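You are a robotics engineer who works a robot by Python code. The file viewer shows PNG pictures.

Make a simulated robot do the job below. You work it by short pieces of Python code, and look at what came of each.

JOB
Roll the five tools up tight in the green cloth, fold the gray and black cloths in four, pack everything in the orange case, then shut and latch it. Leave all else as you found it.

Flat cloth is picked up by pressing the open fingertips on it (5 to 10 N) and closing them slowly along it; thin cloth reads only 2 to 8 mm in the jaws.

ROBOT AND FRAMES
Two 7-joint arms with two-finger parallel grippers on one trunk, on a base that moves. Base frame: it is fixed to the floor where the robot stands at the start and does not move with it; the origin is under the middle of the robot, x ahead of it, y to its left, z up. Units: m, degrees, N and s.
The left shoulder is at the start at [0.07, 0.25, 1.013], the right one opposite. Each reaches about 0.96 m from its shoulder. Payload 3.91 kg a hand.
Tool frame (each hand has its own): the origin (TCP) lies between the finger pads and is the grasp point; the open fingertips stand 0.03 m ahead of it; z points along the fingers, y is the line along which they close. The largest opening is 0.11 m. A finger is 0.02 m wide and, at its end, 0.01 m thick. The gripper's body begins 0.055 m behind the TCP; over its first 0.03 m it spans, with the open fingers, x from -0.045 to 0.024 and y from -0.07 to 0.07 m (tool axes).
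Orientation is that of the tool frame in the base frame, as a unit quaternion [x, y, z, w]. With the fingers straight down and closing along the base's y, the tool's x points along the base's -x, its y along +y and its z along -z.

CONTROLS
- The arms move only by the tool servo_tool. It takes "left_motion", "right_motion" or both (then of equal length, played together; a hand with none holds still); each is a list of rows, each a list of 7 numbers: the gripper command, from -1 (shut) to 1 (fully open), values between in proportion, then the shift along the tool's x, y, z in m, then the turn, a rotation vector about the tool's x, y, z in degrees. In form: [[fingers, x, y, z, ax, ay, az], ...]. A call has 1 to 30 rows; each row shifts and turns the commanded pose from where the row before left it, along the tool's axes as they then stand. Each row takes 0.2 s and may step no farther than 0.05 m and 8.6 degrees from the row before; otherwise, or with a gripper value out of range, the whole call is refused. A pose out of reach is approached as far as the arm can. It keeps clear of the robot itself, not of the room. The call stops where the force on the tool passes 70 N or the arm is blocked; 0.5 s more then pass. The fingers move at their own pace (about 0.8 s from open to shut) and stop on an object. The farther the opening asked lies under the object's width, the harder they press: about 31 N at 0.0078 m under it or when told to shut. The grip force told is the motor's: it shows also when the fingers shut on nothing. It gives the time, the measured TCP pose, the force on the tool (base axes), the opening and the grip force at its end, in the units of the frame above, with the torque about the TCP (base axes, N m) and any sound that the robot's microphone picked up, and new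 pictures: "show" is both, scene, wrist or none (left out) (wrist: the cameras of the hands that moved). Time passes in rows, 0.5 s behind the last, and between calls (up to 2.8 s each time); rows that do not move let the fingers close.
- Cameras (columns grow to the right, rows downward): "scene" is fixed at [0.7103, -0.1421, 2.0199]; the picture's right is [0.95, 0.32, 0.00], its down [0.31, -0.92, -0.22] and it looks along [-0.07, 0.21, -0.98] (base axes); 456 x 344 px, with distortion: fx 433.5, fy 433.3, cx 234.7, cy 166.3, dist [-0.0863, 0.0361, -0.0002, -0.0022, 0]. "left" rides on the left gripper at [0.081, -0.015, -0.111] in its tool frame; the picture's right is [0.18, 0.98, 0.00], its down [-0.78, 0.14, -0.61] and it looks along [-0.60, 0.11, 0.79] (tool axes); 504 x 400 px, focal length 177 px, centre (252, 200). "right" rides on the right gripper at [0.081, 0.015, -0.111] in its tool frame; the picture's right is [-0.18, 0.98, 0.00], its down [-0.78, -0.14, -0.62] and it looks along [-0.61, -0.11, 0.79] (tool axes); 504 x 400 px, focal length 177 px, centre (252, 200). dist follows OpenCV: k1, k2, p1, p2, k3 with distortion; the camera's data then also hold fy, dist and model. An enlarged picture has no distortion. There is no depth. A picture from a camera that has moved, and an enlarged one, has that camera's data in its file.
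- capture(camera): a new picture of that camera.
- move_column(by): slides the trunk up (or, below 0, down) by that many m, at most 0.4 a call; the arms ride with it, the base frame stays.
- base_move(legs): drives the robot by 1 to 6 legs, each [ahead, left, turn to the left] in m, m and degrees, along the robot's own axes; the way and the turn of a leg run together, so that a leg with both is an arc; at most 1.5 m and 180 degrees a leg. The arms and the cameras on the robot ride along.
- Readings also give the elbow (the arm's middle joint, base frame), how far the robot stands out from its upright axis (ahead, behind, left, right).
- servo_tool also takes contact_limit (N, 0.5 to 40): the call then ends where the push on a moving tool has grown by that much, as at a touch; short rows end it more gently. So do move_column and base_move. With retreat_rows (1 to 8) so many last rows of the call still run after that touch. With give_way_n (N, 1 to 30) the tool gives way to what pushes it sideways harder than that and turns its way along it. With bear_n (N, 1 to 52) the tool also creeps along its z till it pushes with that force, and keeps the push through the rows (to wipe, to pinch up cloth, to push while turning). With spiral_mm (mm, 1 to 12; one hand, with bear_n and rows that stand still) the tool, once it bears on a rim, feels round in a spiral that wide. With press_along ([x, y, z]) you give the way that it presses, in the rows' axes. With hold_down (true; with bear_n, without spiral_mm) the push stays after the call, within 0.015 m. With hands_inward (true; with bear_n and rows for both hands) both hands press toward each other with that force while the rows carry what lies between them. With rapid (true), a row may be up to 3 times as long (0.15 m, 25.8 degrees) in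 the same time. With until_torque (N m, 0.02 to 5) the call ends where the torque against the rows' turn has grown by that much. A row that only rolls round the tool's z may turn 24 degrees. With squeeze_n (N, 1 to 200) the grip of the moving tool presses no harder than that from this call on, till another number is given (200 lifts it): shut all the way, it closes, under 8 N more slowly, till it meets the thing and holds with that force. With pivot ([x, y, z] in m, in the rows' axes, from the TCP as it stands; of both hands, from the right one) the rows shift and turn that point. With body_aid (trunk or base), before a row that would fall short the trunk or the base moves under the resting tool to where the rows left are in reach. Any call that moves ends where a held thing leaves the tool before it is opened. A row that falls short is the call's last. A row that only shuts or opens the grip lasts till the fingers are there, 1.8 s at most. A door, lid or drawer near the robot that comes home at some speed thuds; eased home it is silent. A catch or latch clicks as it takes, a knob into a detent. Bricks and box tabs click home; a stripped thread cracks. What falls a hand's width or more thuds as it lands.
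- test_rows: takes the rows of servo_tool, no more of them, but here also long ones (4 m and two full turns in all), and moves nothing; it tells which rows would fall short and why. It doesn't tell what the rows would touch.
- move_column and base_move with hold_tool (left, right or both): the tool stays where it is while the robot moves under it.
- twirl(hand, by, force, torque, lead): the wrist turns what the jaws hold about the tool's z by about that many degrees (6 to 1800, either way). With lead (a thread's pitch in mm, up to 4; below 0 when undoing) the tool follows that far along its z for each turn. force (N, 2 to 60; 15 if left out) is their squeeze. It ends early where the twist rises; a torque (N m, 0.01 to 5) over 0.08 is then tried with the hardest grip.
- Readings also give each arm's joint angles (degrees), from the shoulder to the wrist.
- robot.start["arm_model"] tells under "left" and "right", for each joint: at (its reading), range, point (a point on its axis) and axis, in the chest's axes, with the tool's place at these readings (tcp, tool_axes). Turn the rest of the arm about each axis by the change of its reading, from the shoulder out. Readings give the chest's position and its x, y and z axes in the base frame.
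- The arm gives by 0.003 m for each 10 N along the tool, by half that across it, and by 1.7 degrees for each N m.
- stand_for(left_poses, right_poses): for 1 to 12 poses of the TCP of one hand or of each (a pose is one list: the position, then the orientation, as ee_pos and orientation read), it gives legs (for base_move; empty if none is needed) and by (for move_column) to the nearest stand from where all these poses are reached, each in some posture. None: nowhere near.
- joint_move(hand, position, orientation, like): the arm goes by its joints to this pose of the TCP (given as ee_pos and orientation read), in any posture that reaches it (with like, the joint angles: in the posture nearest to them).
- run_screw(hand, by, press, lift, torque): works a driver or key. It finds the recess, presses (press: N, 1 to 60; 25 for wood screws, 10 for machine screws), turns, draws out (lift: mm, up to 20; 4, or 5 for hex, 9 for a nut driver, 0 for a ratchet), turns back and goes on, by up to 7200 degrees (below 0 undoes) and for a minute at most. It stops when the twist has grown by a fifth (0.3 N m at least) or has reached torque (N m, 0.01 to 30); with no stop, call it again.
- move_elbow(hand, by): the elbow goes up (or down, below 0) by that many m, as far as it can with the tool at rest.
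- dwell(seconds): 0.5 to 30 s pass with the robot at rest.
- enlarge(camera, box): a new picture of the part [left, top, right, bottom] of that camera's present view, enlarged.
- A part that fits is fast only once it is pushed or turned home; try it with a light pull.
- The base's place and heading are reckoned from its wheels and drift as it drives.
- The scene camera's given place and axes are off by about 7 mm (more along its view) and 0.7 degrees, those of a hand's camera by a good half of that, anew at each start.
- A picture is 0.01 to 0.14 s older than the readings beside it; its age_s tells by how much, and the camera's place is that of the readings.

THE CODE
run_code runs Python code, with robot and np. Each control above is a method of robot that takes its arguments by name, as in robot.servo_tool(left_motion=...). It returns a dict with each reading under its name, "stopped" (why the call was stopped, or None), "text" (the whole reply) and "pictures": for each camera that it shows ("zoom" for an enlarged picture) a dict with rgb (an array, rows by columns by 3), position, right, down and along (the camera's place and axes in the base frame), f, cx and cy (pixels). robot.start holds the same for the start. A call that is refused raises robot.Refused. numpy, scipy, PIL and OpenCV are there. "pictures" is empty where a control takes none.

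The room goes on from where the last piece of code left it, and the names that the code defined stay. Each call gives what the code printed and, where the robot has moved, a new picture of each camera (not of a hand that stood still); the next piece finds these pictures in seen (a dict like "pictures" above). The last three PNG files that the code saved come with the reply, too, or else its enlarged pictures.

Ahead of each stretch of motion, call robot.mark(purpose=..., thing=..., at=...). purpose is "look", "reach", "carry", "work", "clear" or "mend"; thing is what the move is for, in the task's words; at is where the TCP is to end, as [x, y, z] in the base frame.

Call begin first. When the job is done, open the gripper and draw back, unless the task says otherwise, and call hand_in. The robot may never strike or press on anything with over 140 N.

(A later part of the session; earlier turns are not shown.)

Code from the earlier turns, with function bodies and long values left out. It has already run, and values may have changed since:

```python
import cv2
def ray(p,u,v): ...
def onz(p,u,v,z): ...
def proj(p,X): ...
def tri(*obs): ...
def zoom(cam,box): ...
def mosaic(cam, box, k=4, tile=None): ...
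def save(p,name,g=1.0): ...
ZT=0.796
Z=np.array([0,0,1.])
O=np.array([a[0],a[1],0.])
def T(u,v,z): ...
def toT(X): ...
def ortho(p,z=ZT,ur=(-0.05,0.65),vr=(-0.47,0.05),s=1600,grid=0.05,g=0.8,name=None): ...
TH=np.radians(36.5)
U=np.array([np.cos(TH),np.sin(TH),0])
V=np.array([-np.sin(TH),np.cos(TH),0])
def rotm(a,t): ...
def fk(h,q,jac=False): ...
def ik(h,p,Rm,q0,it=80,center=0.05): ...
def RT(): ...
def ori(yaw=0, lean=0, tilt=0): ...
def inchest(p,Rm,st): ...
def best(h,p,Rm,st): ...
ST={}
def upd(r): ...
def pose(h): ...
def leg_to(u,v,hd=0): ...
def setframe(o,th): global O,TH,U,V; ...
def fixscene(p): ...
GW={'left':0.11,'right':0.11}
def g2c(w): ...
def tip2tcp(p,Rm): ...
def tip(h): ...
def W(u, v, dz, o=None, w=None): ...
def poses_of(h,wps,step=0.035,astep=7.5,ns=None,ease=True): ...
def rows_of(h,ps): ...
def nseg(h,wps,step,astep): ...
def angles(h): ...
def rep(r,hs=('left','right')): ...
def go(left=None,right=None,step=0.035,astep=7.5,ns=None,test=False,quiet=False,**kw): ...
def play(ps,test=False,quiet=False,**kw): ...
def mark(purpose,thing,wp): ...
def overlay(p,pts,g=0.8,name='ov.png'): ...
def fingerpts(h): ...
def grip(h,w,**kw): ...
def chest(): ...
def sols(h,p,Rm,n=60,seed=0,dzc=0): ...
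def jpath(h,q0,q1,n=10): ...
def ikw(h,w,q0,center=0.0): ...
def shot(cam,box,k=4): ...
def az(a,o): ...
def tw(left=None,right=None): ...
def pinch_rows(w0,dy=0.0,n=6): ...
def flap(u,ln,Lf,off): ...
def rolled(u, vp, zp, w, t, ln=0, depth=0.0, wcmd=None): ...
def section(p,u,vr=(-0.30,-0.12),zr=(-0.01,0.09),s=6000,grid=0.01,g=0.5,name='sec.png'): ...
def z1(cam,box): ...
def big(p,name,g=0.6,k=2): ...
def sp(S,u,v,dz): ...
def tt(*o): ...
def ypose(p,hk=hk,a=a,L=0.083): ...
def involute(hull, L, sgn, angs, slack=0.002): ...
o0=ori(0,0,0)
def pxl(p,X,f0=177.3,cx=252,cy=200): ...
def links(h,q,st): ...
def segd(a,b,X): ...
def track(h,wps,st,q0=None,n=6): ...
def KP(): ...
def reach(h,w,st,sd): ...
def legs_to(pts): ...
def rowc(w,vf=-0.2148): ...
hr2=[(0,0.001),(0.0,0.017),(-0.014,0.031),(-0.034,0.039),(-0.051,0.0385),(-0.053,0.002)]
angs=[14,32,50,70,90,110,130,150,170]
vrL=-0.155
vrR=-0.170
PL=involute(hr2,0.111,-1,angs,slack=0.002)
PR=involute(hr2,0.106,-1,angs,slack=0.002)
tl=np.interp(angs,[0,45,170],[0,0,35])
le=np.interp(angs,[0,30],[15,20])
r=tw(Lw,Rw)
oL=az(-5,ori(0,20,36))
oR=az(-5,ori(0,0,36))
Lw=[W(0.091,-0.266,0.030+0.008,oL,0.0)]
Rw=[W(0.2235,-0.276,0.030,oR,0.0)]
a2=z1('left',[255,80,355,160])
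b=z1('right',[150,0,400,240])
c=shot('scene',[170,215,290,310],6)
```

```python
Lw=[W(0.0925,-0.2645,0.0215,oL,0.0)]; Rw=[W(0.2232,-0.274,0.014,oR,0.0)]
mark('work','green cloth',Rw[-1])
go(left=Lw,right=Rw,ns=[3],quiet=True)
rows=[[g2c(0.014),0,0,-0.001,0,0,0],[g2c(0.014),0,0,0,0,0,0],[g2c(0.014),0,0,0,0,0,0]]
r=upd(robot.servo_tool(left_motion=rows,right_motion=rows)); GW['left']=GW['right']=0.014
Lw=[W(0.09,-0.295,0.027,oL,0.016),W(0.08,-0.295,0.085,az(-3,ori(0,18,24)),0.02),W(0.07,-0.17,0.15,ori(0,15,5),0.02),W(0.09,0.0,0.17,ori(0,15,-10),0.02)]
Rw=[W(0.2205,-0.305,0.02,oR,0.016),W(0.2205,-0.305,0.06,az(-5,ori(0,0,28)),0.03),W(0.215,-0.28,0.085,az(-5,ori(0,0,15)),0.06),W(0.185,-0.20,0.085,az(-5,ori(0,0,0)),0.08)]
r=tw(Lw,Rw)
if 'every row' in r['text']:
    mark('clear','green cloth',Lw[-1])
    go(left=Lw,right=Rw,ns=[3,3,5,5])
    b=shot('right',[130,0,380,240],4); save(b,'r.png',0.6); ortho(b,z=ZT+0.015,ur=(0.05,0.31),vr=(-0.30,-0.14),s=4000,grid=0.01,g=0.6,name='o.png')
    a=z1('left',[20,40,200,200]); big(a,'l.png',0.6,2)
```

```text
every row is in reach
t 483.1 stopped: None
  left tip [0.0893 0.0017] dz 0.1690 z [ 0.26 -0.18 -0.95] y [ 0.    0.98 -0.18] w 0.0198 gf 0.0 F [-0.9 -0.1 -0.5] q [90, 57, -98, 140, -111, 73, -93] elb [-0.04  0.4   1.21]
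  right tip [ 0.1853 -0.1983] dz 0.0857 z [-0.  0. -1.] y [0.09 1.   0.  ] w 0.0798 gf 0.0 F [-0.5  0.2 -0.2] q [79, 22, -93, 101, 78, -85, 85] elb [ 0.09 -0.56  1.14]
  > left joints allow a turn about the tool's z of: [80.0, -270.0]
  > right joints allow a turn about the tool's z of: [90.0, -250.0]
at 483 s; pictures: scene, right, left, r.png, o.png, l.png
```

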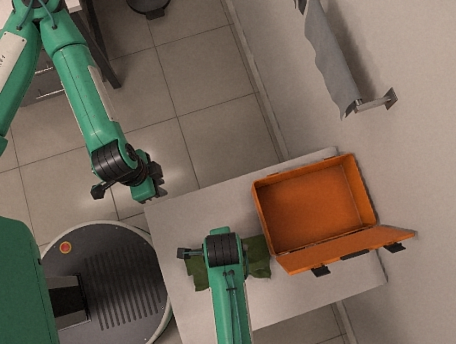

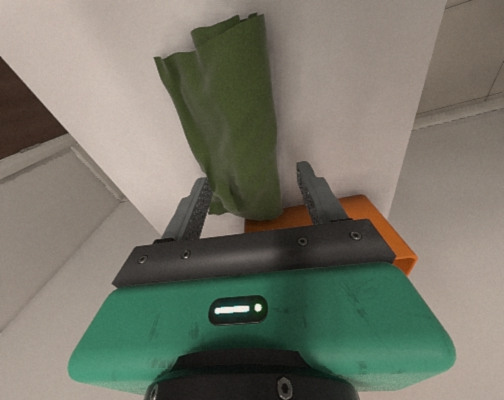

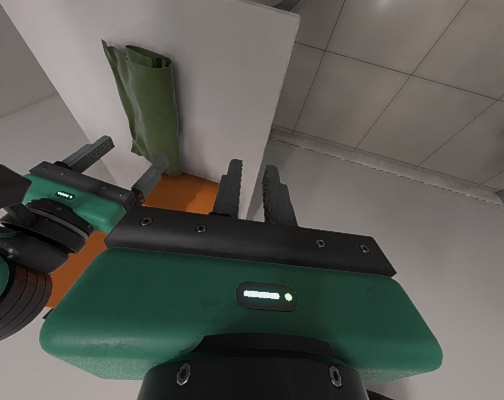

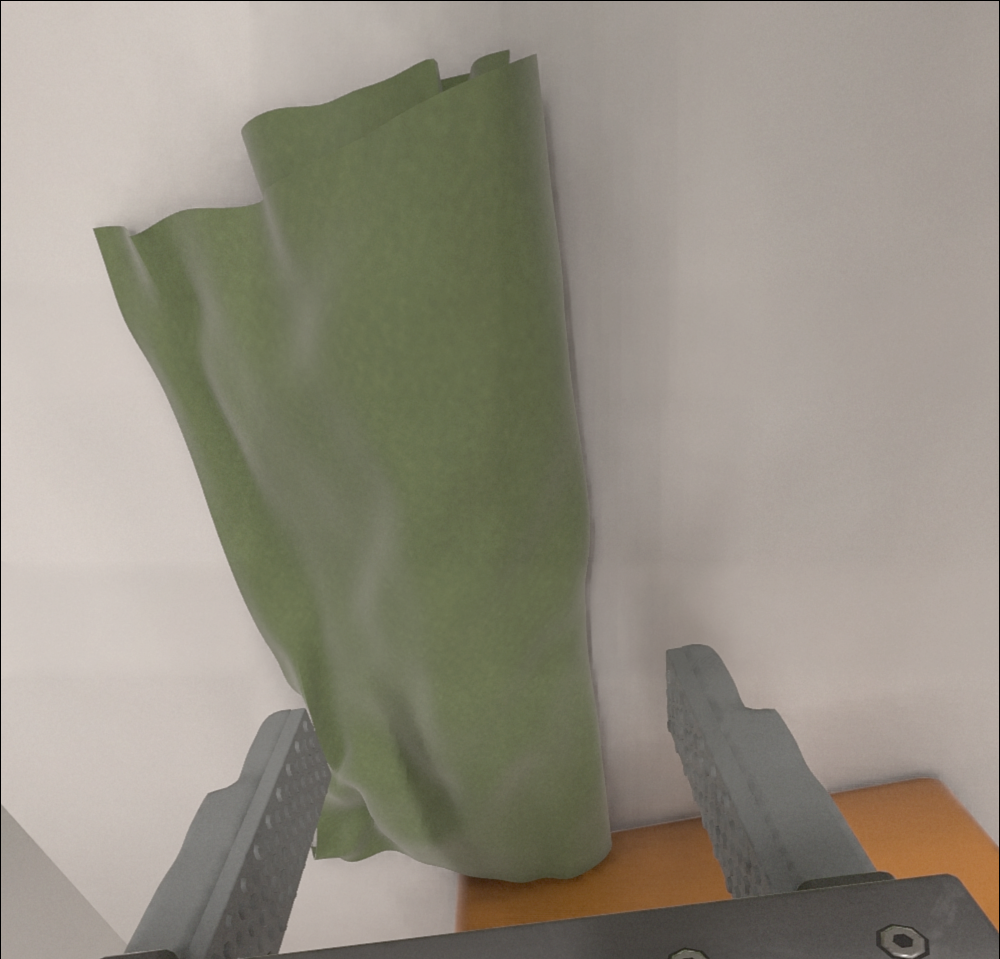

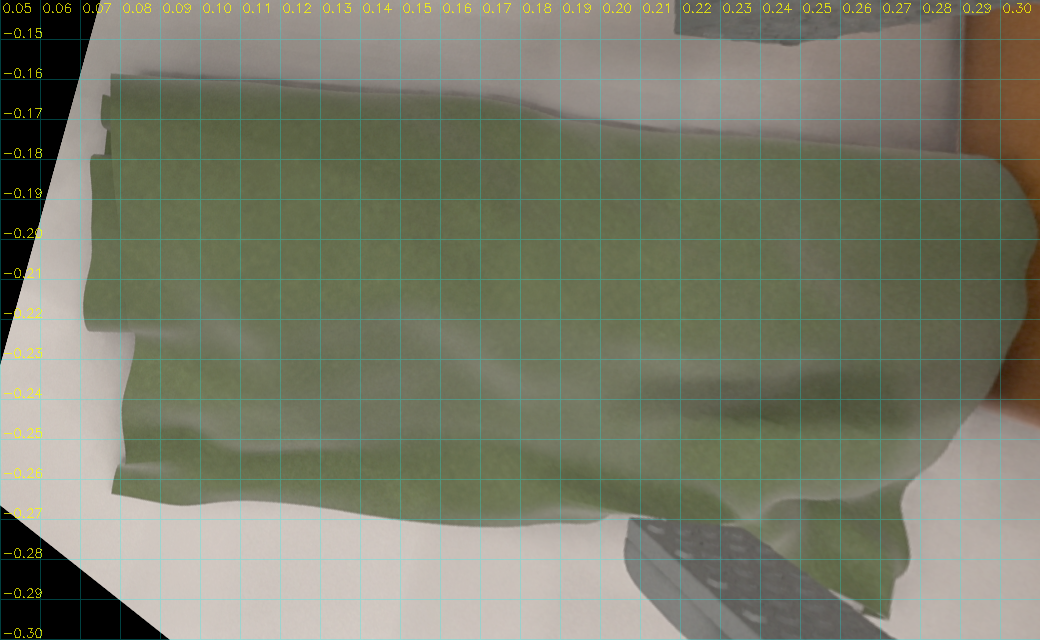

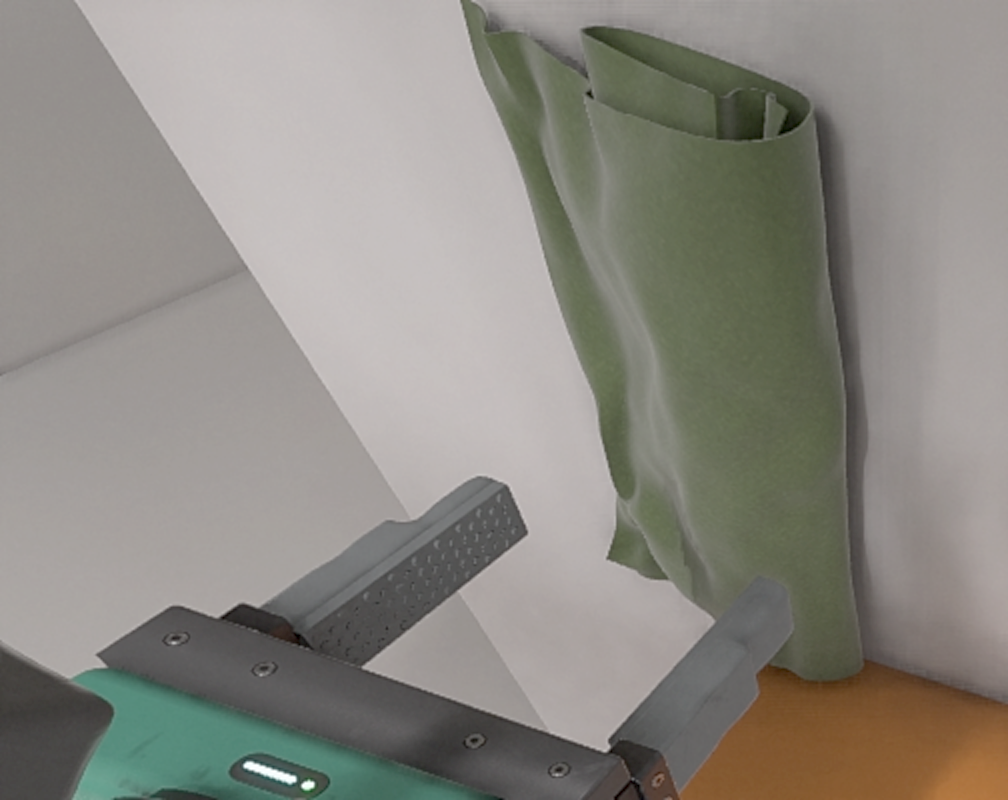

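```python
refR=shot('right',[0,0,504,240],2); refL=shot('left',[0,0,400,230],2)
legs=legs_to([(-0.335,0.04,-3),(-0.24,0.24,-11)]); print(legs)
robot.mark(purpose='reach',thing='rolled green cloth',at=[float(x) for x in W(0.182,-0.194,0.003,o0)[0]])
r=upd(robot.base_move(legs=legs,hold_tool='both')); rep(r); print(ST['robot x, y, heading'],toT(ST['chest position']))
newR=shot('right',[0,0,504,240],2); newL=shot('left',[0,0,400,230],2)
save(np.vstack([refR['rgb'][:478,:1006],newR['rgb'][:478,:1006]]),'r.png',0.7)
```

```text
[[0.0025610093808179283, 0.21209505608059723, -2.7999999999999976], [0.0699748433578685, 0.21025757131852302, -8.000000000000002]]
t 492.7 stopped: None
  left tip [0.0901 0.0029] dz 0.1701 z [ 0.26 -0.16 -0.95] y [-0.02  0.98 -0.17] w 0.0198 gf 0.1 F [-0.8  0.1 -0.5] q [87, -7, -94, 113, -112, 90, -48] elb [0.25 0.34 1.19]
  right tip [ 0.1884 -0.1949] dz 0.0855 z [-0.01 -0.   -1.  ] y [ 0.07  1.   -0.  ] w 0.0798 gf 0.1 F [-0.3  0.2  0.2] q [80, 66, -95, 114, 80, -79, 42] elb [-0.11 -0.4   1.18]
[0.0836, -0.0136, 24.7] [-0.2355  0.2387  1.2124]
at 493 s; pictures: scene, right, r.png
```

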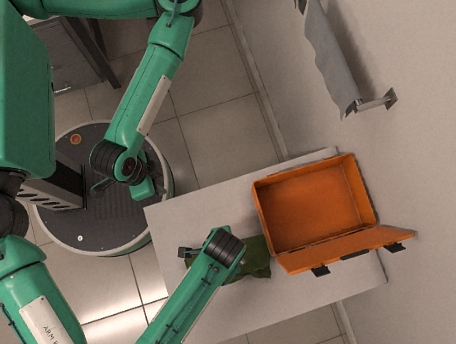

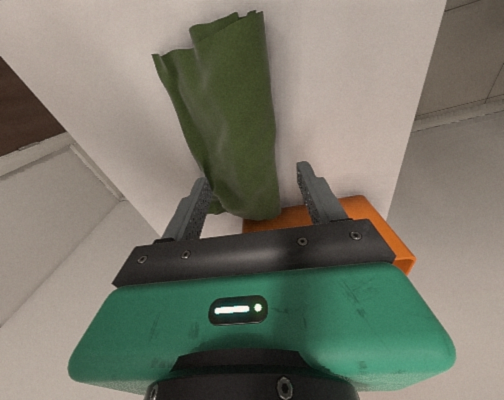

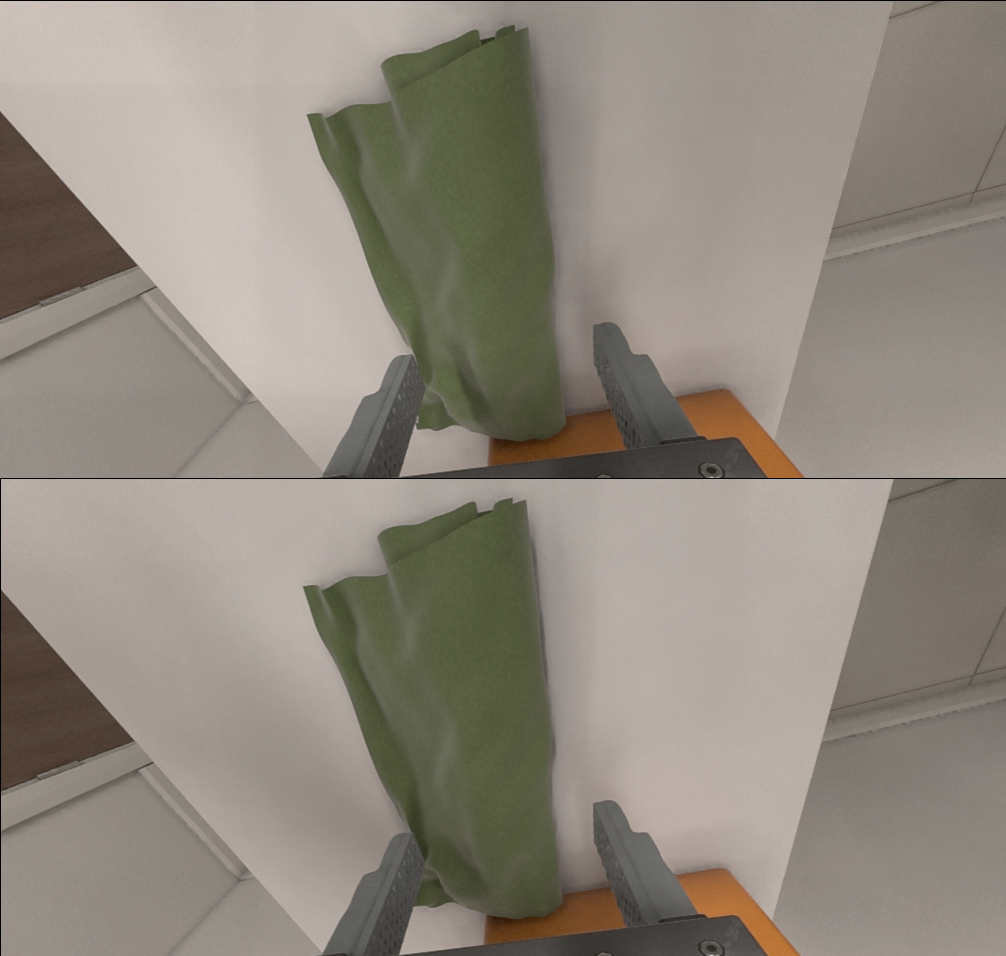

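```python
def plain(p,z,ur,vr,s):
    us=np.arange(ur[0],ur[1],1/s); vs=np.arange(vr[1],vr[0],-1/s); uu,vv=np.meshgrid(us,vs)
    X=O+uu[...,None]*U+vv[...,None]*V+z*Z
    m=proj(p,X.reshape(-1,3)).reshape(*uu.shape,2).astype(np.float32)
    return cv2.remap(p['rgb'],m[...,0],m[...,1],cv2.INTER_LINEAR)
def shiftat(p0,p1,u,v,z=ZT,h=0.02,srch=0.015,s=3000):
    f=lambda im: cv2.GaussianBlur(im.astype(np.float32),(0,0),1.0)
    A=f(plain(p0,z,(u-h,u+h),(v-h,v+h),s)); B=f(plain(p1,z,(u-h-srch,u+h+srch),(v-h-srch,v+h+srch),s))
    m=cv2.matchTemplate(B,A,cv2.TM_CCOEFF_NORMED); y,x=np.unravel_index(m.argmax(),m.shape)
    return round(x/s-srch,4),round(srch-y/s,4),round(float(m.max()),3)
for nm,u,v,dz in [('tail corner',0.08,-0.263,0.003),('near rear',0.078,-0.16,0.02),('near front',0.073,-0.222,0.012),('case corner',0.303,-0.048,0.0),('case corner2',0.297,-0.243,0.0)]:
    print(nm,shiftat(refR,newR,u,v,ZT+dz,h=0.012),shiftat(refL,newL,u,v,ZT+dz,h=0.012))
for u in(0.15,0.3): print('edge+v',u,shiftat(refR,newR,u,-0.005,h=0.012)[1:], shiftat(refL,newL,u,-0.005,h=0.012)[1:])
for u in(0.2,0.5): print('edge-v',u,shiftat(refR,newR,u,-0.415,h=0.012)[1:])
print('table corner L',shiftat(refL,newL,0.005,-0.005))
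A=ortho(refR,ur=(0.03,0.6),vr=(-0.45,0.03),s=1500); B=ortho(newR,ur=(0.03,0.6),vr=(-0.45,0.03),s=1500); save(cv2.addWeighted(A,0.5,B,0.5,0),'o.png')
```

```text
tail corner (np.float64(0.0017), np.float64(0.0007), 0.998) (np.float64(0.0043), np.float64(-0.006), 0.99)
near rear (np.float64(0.002), np.float64(0.0003), 0.977) (np.float64(0.003), np.float64(-0.0047), 0.989)
near front (np.float64(0.0013), np.float64(0.0007), 0.998) (np.float64(0.004), np.float64(-0.0057), 0.994)
case corner (np.float64(0.0003), np.float64(0.0033), 0.995) (np.float64(-0.0097), np.float64(0.002), 0.52)
case corner2 (np.float64(0.002), np.float64(0.0023), 0.974) (np.float64(0.002), np.float64(-0.0043), 0.715)
edge+v 0.15 (np.float64(0.002), 0.995) (np.float64(-0.0033), 0.99)
edge+v 0.3 (np.float64(0.0037), 0.994) (np.float64(-0.0017), 0.993)
edge-v 0.2 (np.float64(0.0023), 0.982)
edge-v 0.5 (np.float64(0.015), 1.0)
table corner L (np.float64(0.0013), np.float64(-0.005), 0.968)
at 493 s; pictures: o.png
```

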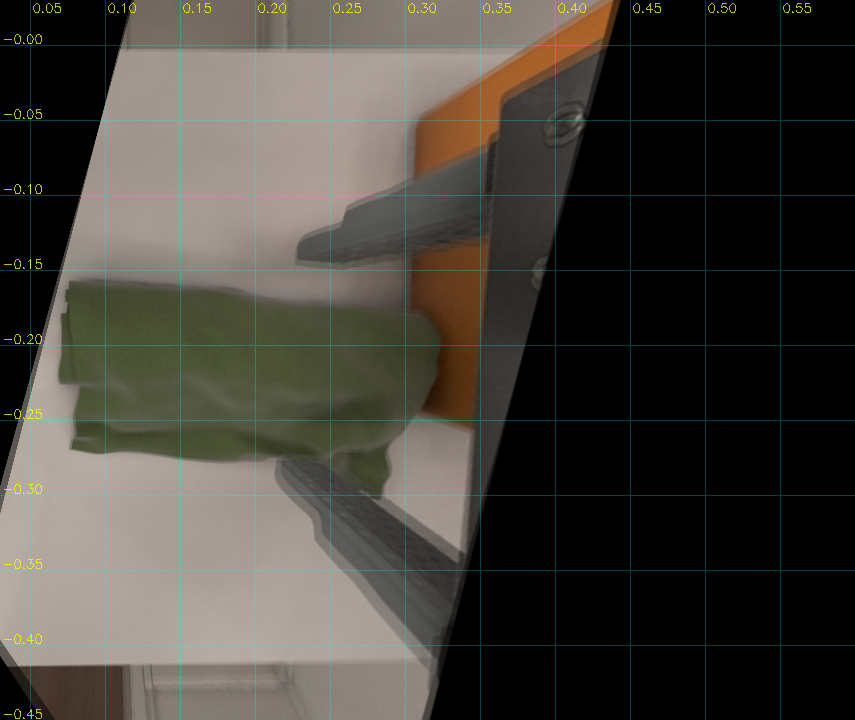

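```python
setframe(O,35.6)
def stnow():
    c=toT(ST['chest position']); return (c[0],c[1],ST['robot x, y, heading'][2]-np.degrees(TH),c[2])
og=ori(-4.5,0,0); oc=ori(-1.5,0,0)
carry=[W(0.170,-0.188,0.05,og,0.0),W(0.166,-0.155,0.135,og,0.0),W(0.19,-0.125,0.185,ori(-3.5,0,0),0.0),W(0.30,-0.112,0.192,oc,0.0),W(0.425,-0.108,0.186,oc,0.0),W(0.444,-0.107,0.15,oc,0.0),W(0.444,-0.107,0.08,oc,0.0),W(0.444,-0.145,0.042,ori(-1.5,0,-2),0.0),W(0.444,-0.175,0.018,ori(-1.5,0,-5),0.0)]
for x in track('right',carry,stnow()): print(x)
tw(None,[W(0.182,-0.1945,0.003,og,0.08)]+carry+[W(0.444,-0.177,0.01,ori(-1.5,0,-5),0.0)])
Rw=[W(0.182,-0.1915,0.05,og,0.07),W(0.182,-0.1905,0.0045,og,0.07)]
mark('reach','rolled green cloth',Rw[-1])
go(right=Rw,ns=[2,4])
b=shot('right',[170,60,340,240],5); save(b,'r.png',0.6)
a=z1('left',[20,40,200,200]); big(a,'l.png',0.6,2)
```

```text
([63, 67, -82, 115, 73, -80, 43], np.float64(0.0), [-0.13, -0.4, 1.14], [0.17, -0.19, 1.07], np.float64(0.158))
([71, 66, -78, 122, 81, -90, 49], np.float64(0.0), [-0.11, -0.4, 1.16], [0.17, -0.16, 1.15], np.float64(0.192))
([81, 60, -81, 120, 87, -93, 52], np.float64(0.0), [-0.07, -0.39, 1.18], [0.19, -0.12, 1.2], np.float64(0.211))
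([85, 47, -85, 101, 87, -93, 44], np.float64(0.0), [0.01, -0.35, 1.19], [0.3, -0.11, 1.21], np.float64(0.164))
([85, 32, -83, 72, 85, -93, 31], np.float64(0.0), [0.09, -0.27, 1.19], [0.42, -0.11, 1.2], np.float64(0.133))
([81, 28, -81, 67, 81, -91, 28], np.float64(0.0), [0.1, -0.25, 1.16], [0.44, -0.11, 1.17], np.float64(0.12))
([74, 27, -79, 64, 76, -87, 26], np.float64(0.0), [0.1, -0.25, 1.12], [0.44, -0.11, 1.1], np.float64(0.111))
([70, 28, -77, 60, 71, -86, 22], np.float64(0.0), [0.09, -0.25, 1.1], [0.44, -0.14, 1.06], np.float64(0.093))
([68, 27, -75, 57, 67, -85, 19], np.float64(0.0), [0.09, -0.25, 1.08], [0.44, -0.16, 1.03], np.float64(0.082))
every row is in reach
t 494.3 stopped: None
  right tip [ 0.1824 -0.1907] dz 0.0038 z [ 0. -0. -1.] y [ 0.08  1.   -0.  ] w 0.0699 gf 0.3 F [-0.   0.1  0.5] q [72, 64, -98, 111, 73, -71, 44] elb [-0.1  -0.39  1.15]
  > right joints allow a turn about the tool's z of: [130.0, -210.0]
at 494 s; pictures: scene, right, r.png, l.png
```

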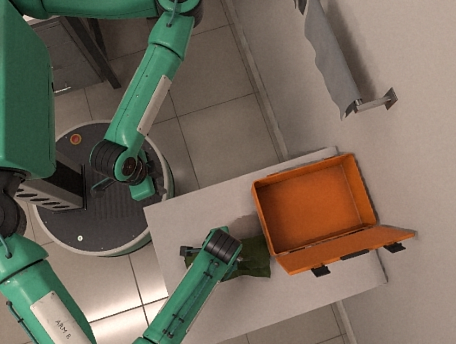

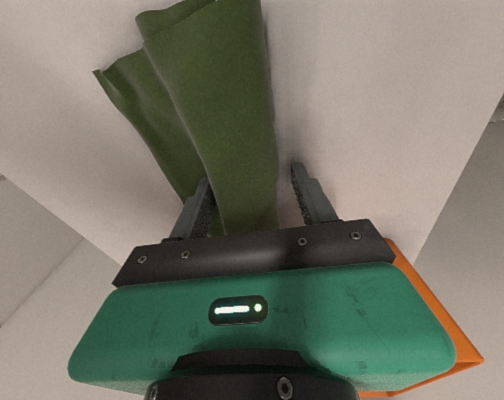

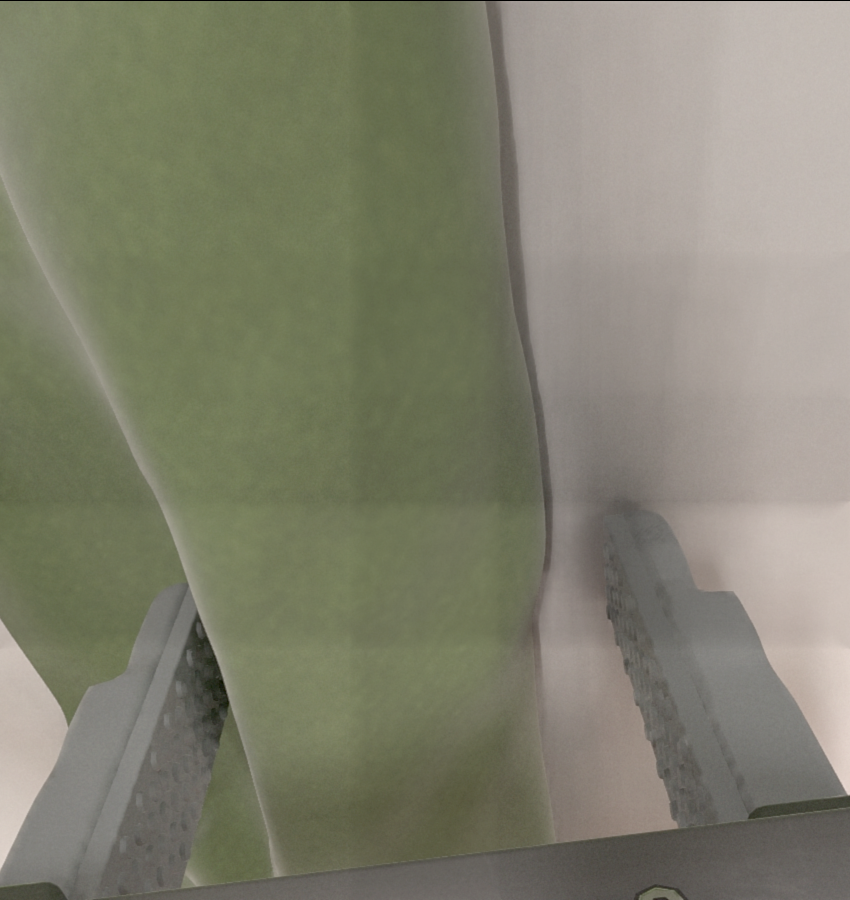

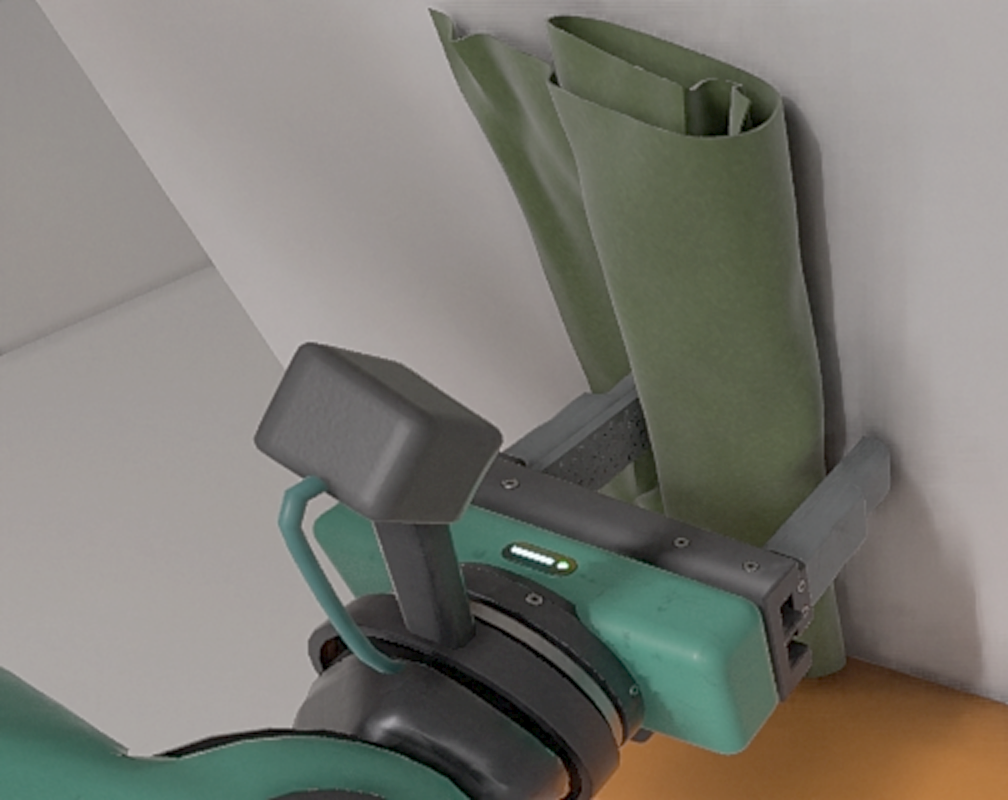

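```python
import inspect
for w in carry:
    p,Rm,_=w
    t=toT(p+0.03*Rm[:,2]); print(t[:2].round(4), round(t[2]-ZT,4))
```

```text
[ 0.17  -0.188] 0.05
[ 0.166 -0.155] 0.135
[ 0.19  -0.125] 0.185
[ 0.3   -0.112] 0.192
[ 0.425 -0.108] 0.186
[ 0.444 -0.107] 0.15
[ 0.444 -0.107] 0.08
[ 0.444 -0.145] 0.042
[ 0.444 -0.175] 0.018
at 494 s; pictures: none, as the robot has not moved
```

```python
s=robot.capture(camera='scene')['pictures']['scene']
from PIL import Image
Image.fromarray(s['rgb']).resize((912,688),Image.LANCZOS).save('s.png')
p=z1('left',[20,40,200,200]); Image.fromarray(p['rgb']).save('l.png')
r_=robot.capture(camera='right')['pictures']['right']
Image.fromarray(r_['rgb']).resize((1008,800),Image.LANCZOS).save('r.png')
```

```text
at 494 s; pictures: s.png, l.png, r.png
```

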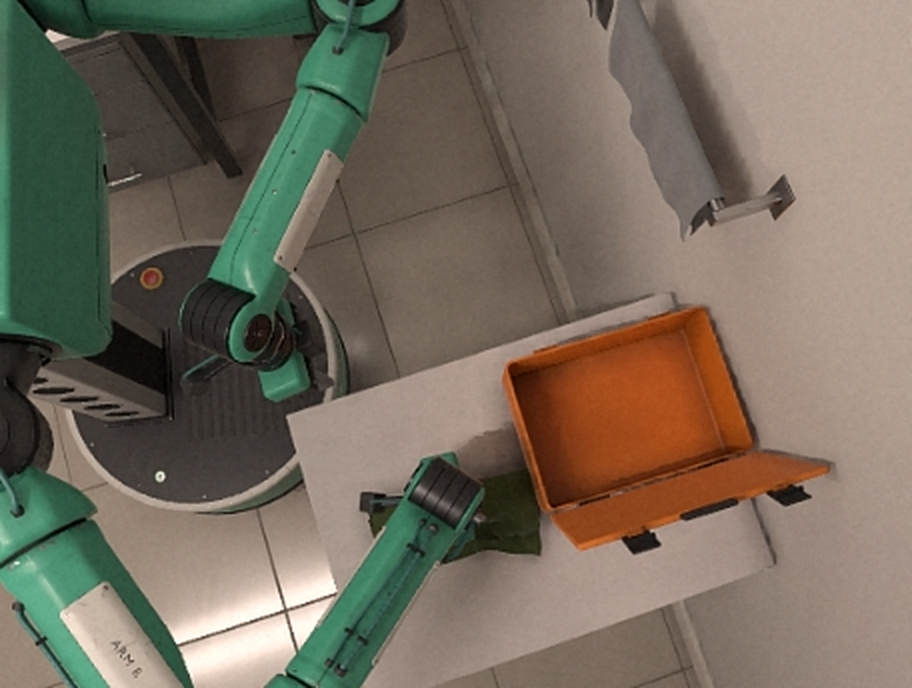

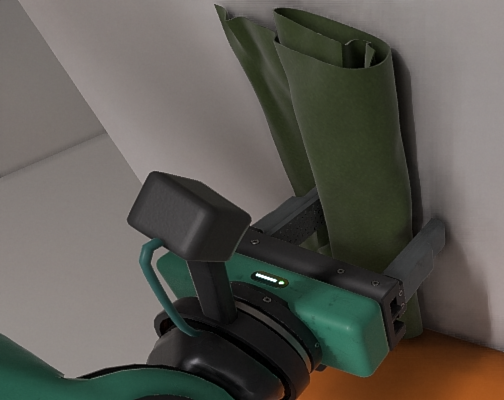

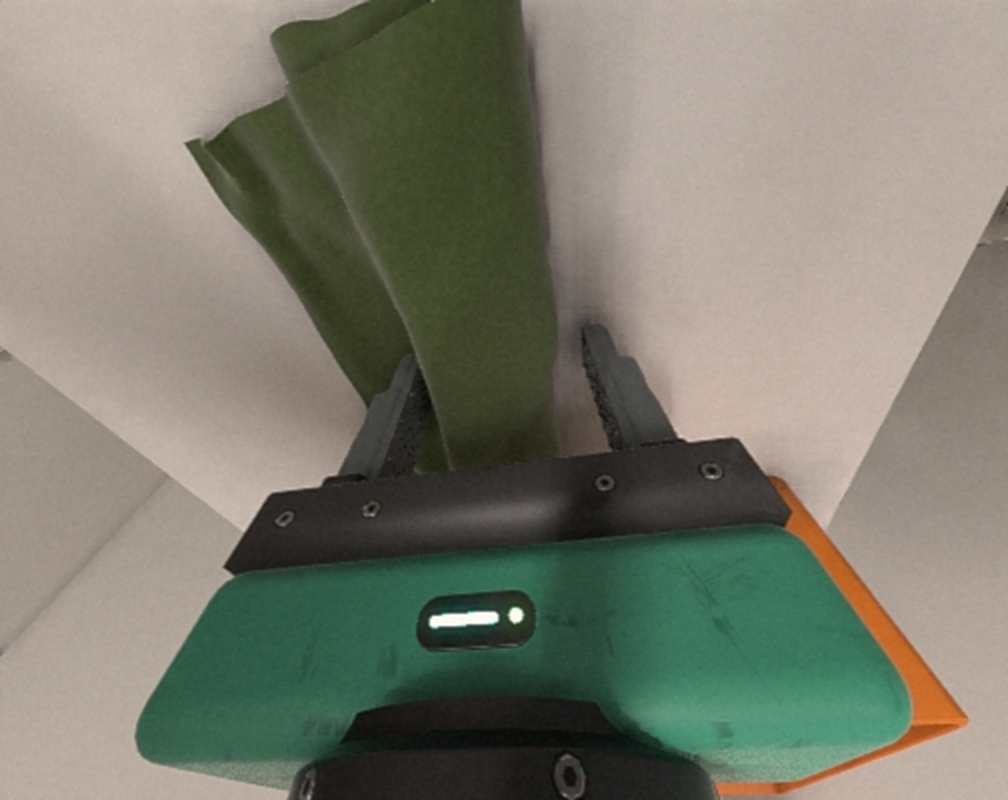

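```python
w=W(0.1822,-0.1940,0.0026,og,0.0)
mark('reach','tool roll in the green cloth',w)
r=go(right=[W(0.1822,-0.1935,0.0028,og,0.062),W(0.1822,-0.1940,0.0026,og,0.052),W(0.1822,-0.1940,0.0026,og,0.044),W(0.1822,-0.1940,0.0026,og,0.0),W(0.1822,-0.1940,0.0026,og,0.0)],ns=[1,2,2,2,1],squeeze_n=25)
p=z1('left',[20,40,200,200]); save(p,'l.png',0.7)
big(robot.capture(camera='right')['pictures']['right'],'r.png')
```

```text
t 497.3 stopped: None
  right tip [ 0.1831 -0.1939] dz 0.0035 z [-0.    0.01 -1.  ] y [0.07 1.   0.01] w 0.0435 gf 22.4 F [-0.2 -0.7  0.7] q [72, 64, -98, 110, 74, -70, 43] elb [-0.1  -0.39  1.15]
  > right joints allow a turn about the tool's z of: [130.0, -210.0]
at 500 s; pictures: scene, right, l.png, r.png
```

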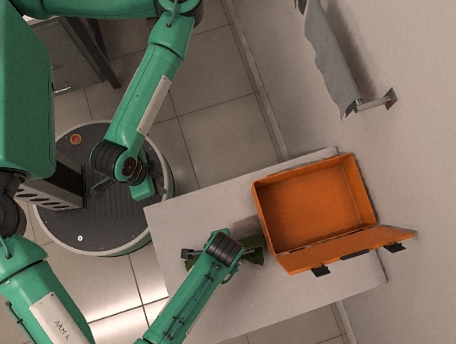

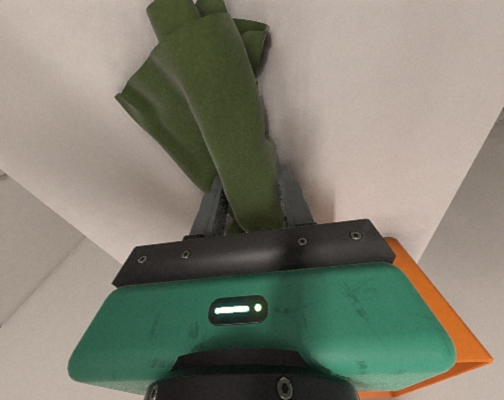

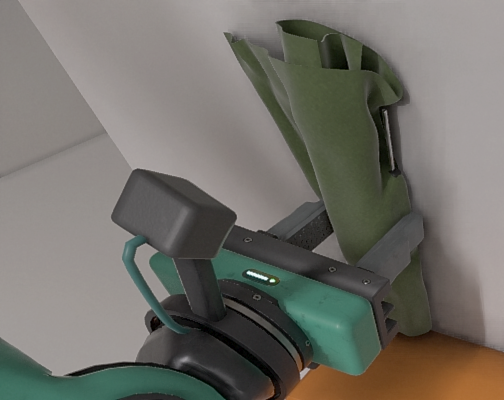

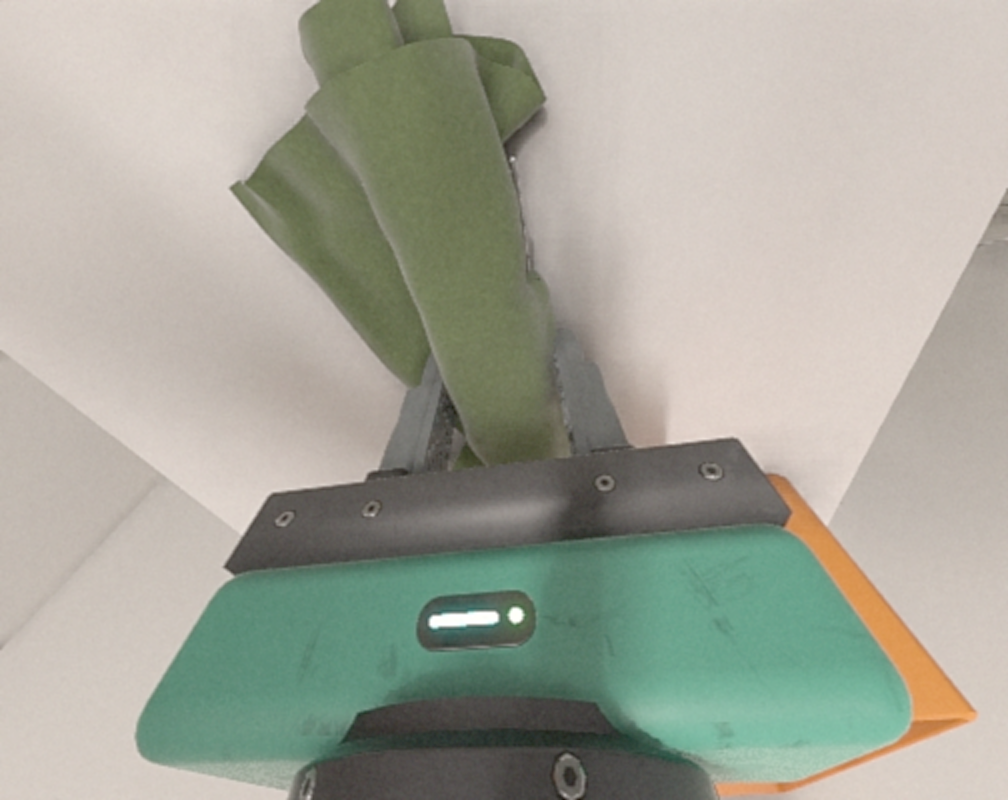

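```python
p=z1('left',[110,40,190,130]); save(cv2.resize(p['rgb'],None,fx=2,fy=2,interpolation=cv2.INTER_CUBIC),'l.png',0.6)
p2=z1('right',[100,0,300,160]); save(cv2.resize(p2['rgb'],None,fx=2,fy=2,interpolation=cv2.INTER_CUBIC),'r.png',0.8)
p3=z1('scene',[170,215,290,300]); save(cv2.resize(p3['rgb'],None,fx=2,fy=2,interpolation=cv2.INTER_CUBIC),'s.png',0.6)
```

```text
at 506 s; pictures: l.png, r.png, s.png
```

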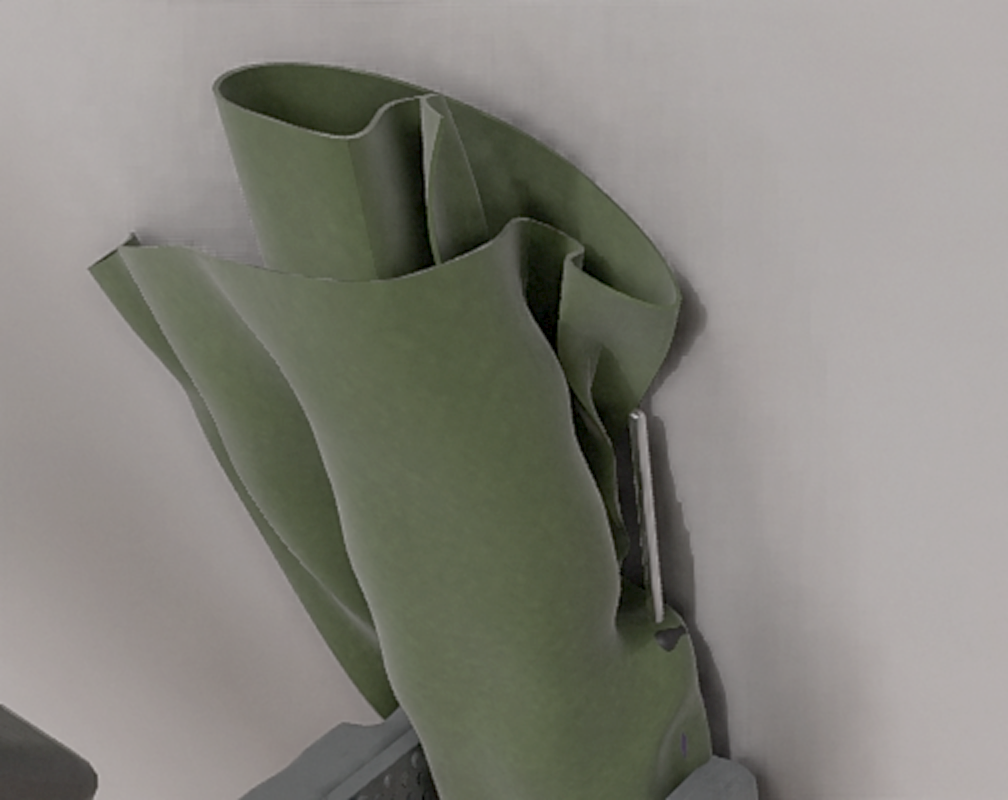

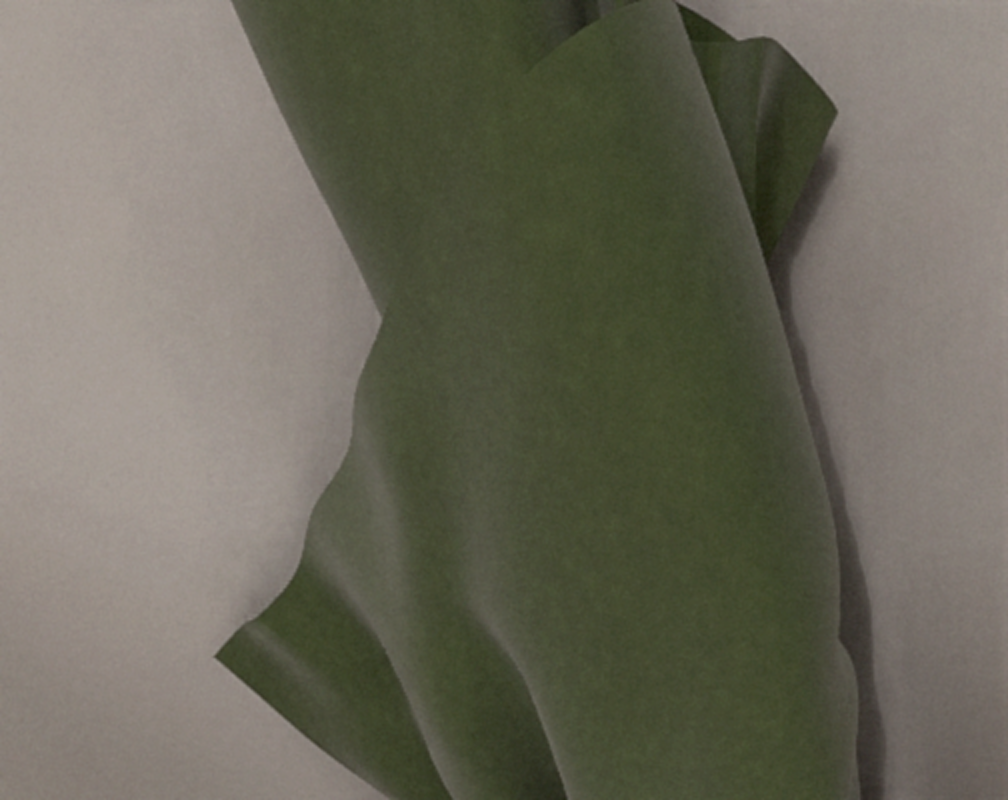

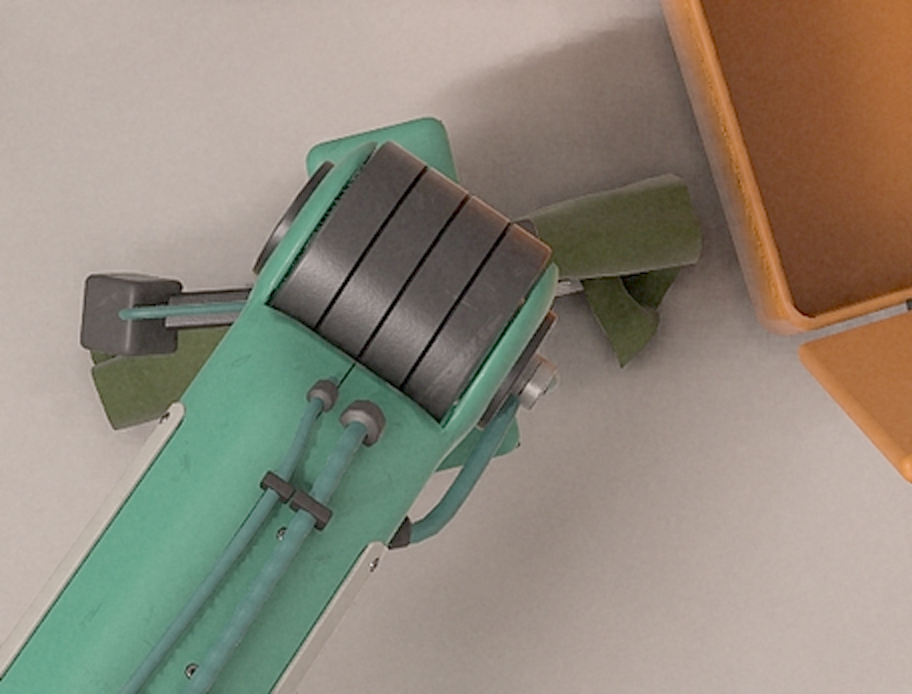

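```python
a=ortho(p,z=ZT+0.007,ur=(0.03,0.2),vr=(-0.28,-0.12),s=4000,grid=0.02,g=0.6,name='l.png')
a=ortho(p3,z=ZT+0.01,ur=(0.03,0.34),vr=(-0.30,-0.10),s=3000,grid=0.02,g=0.6,name='s.png')
```

```text
at 506 s; pictures: l.png, s.png
```

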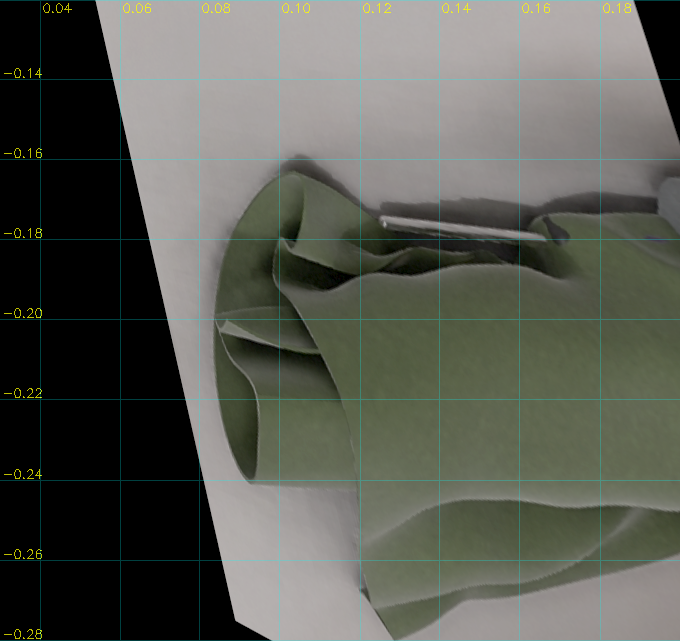

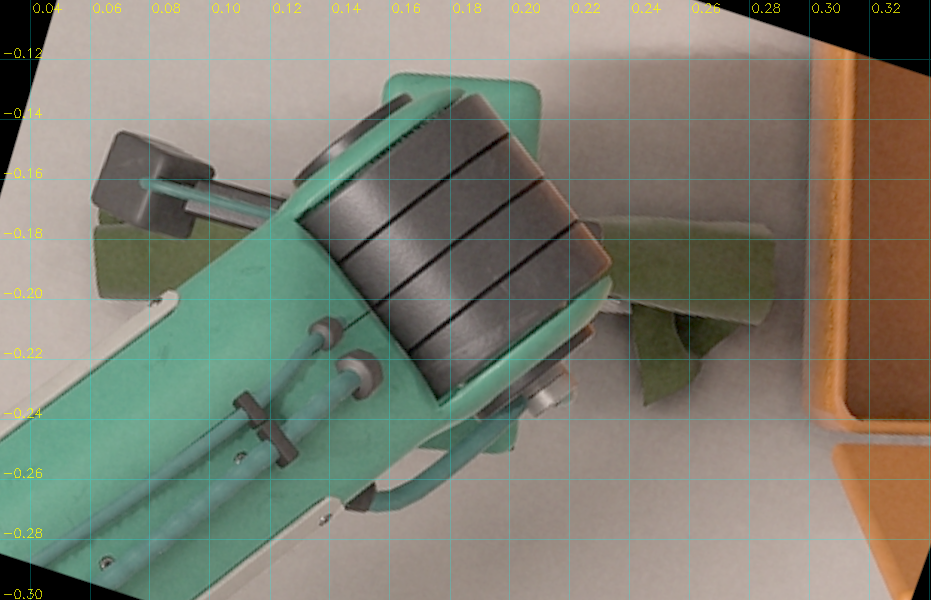

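```python
w=W(0.175,-0.194,0.075,og,0.075)
mark('mend','tool roll in the green cloth',w)
r=go(right=[W(0.183,-0.194,0.004,og,0.068),W(0.183,-0.194,0.006,og,0.072),W(0.181,-0.194,0.04,og,0.075),w],ns=[2,1,2,1])
p=z1('left',[60,30,220,200]); save(cv2.resize(p['rgb'],None,fx=2,fy=2,interpolation=cv2.INTER_CUBIC),'l.png',0.6)
big(robot.capture(camera='right')['pictures']['right'],'r.png')
```

```text
t 509.5 stopped: None
  right tip [ 0.1752 -0.1945] dz 0.0749 z [ 0.  0. -1.] y [0.07 1.   0.  ] w 0.075 gf 0.2 F [-0.   0.3 -0.1] q [77, 68, -93, 116, 78, -78, 43] elb [-0.12 -0.4   1.17]
  > right joints allow a turn about the tool's z of: [130.0, -210.0]
at 512 s; pictures: scene, right, l.png, r.png
```

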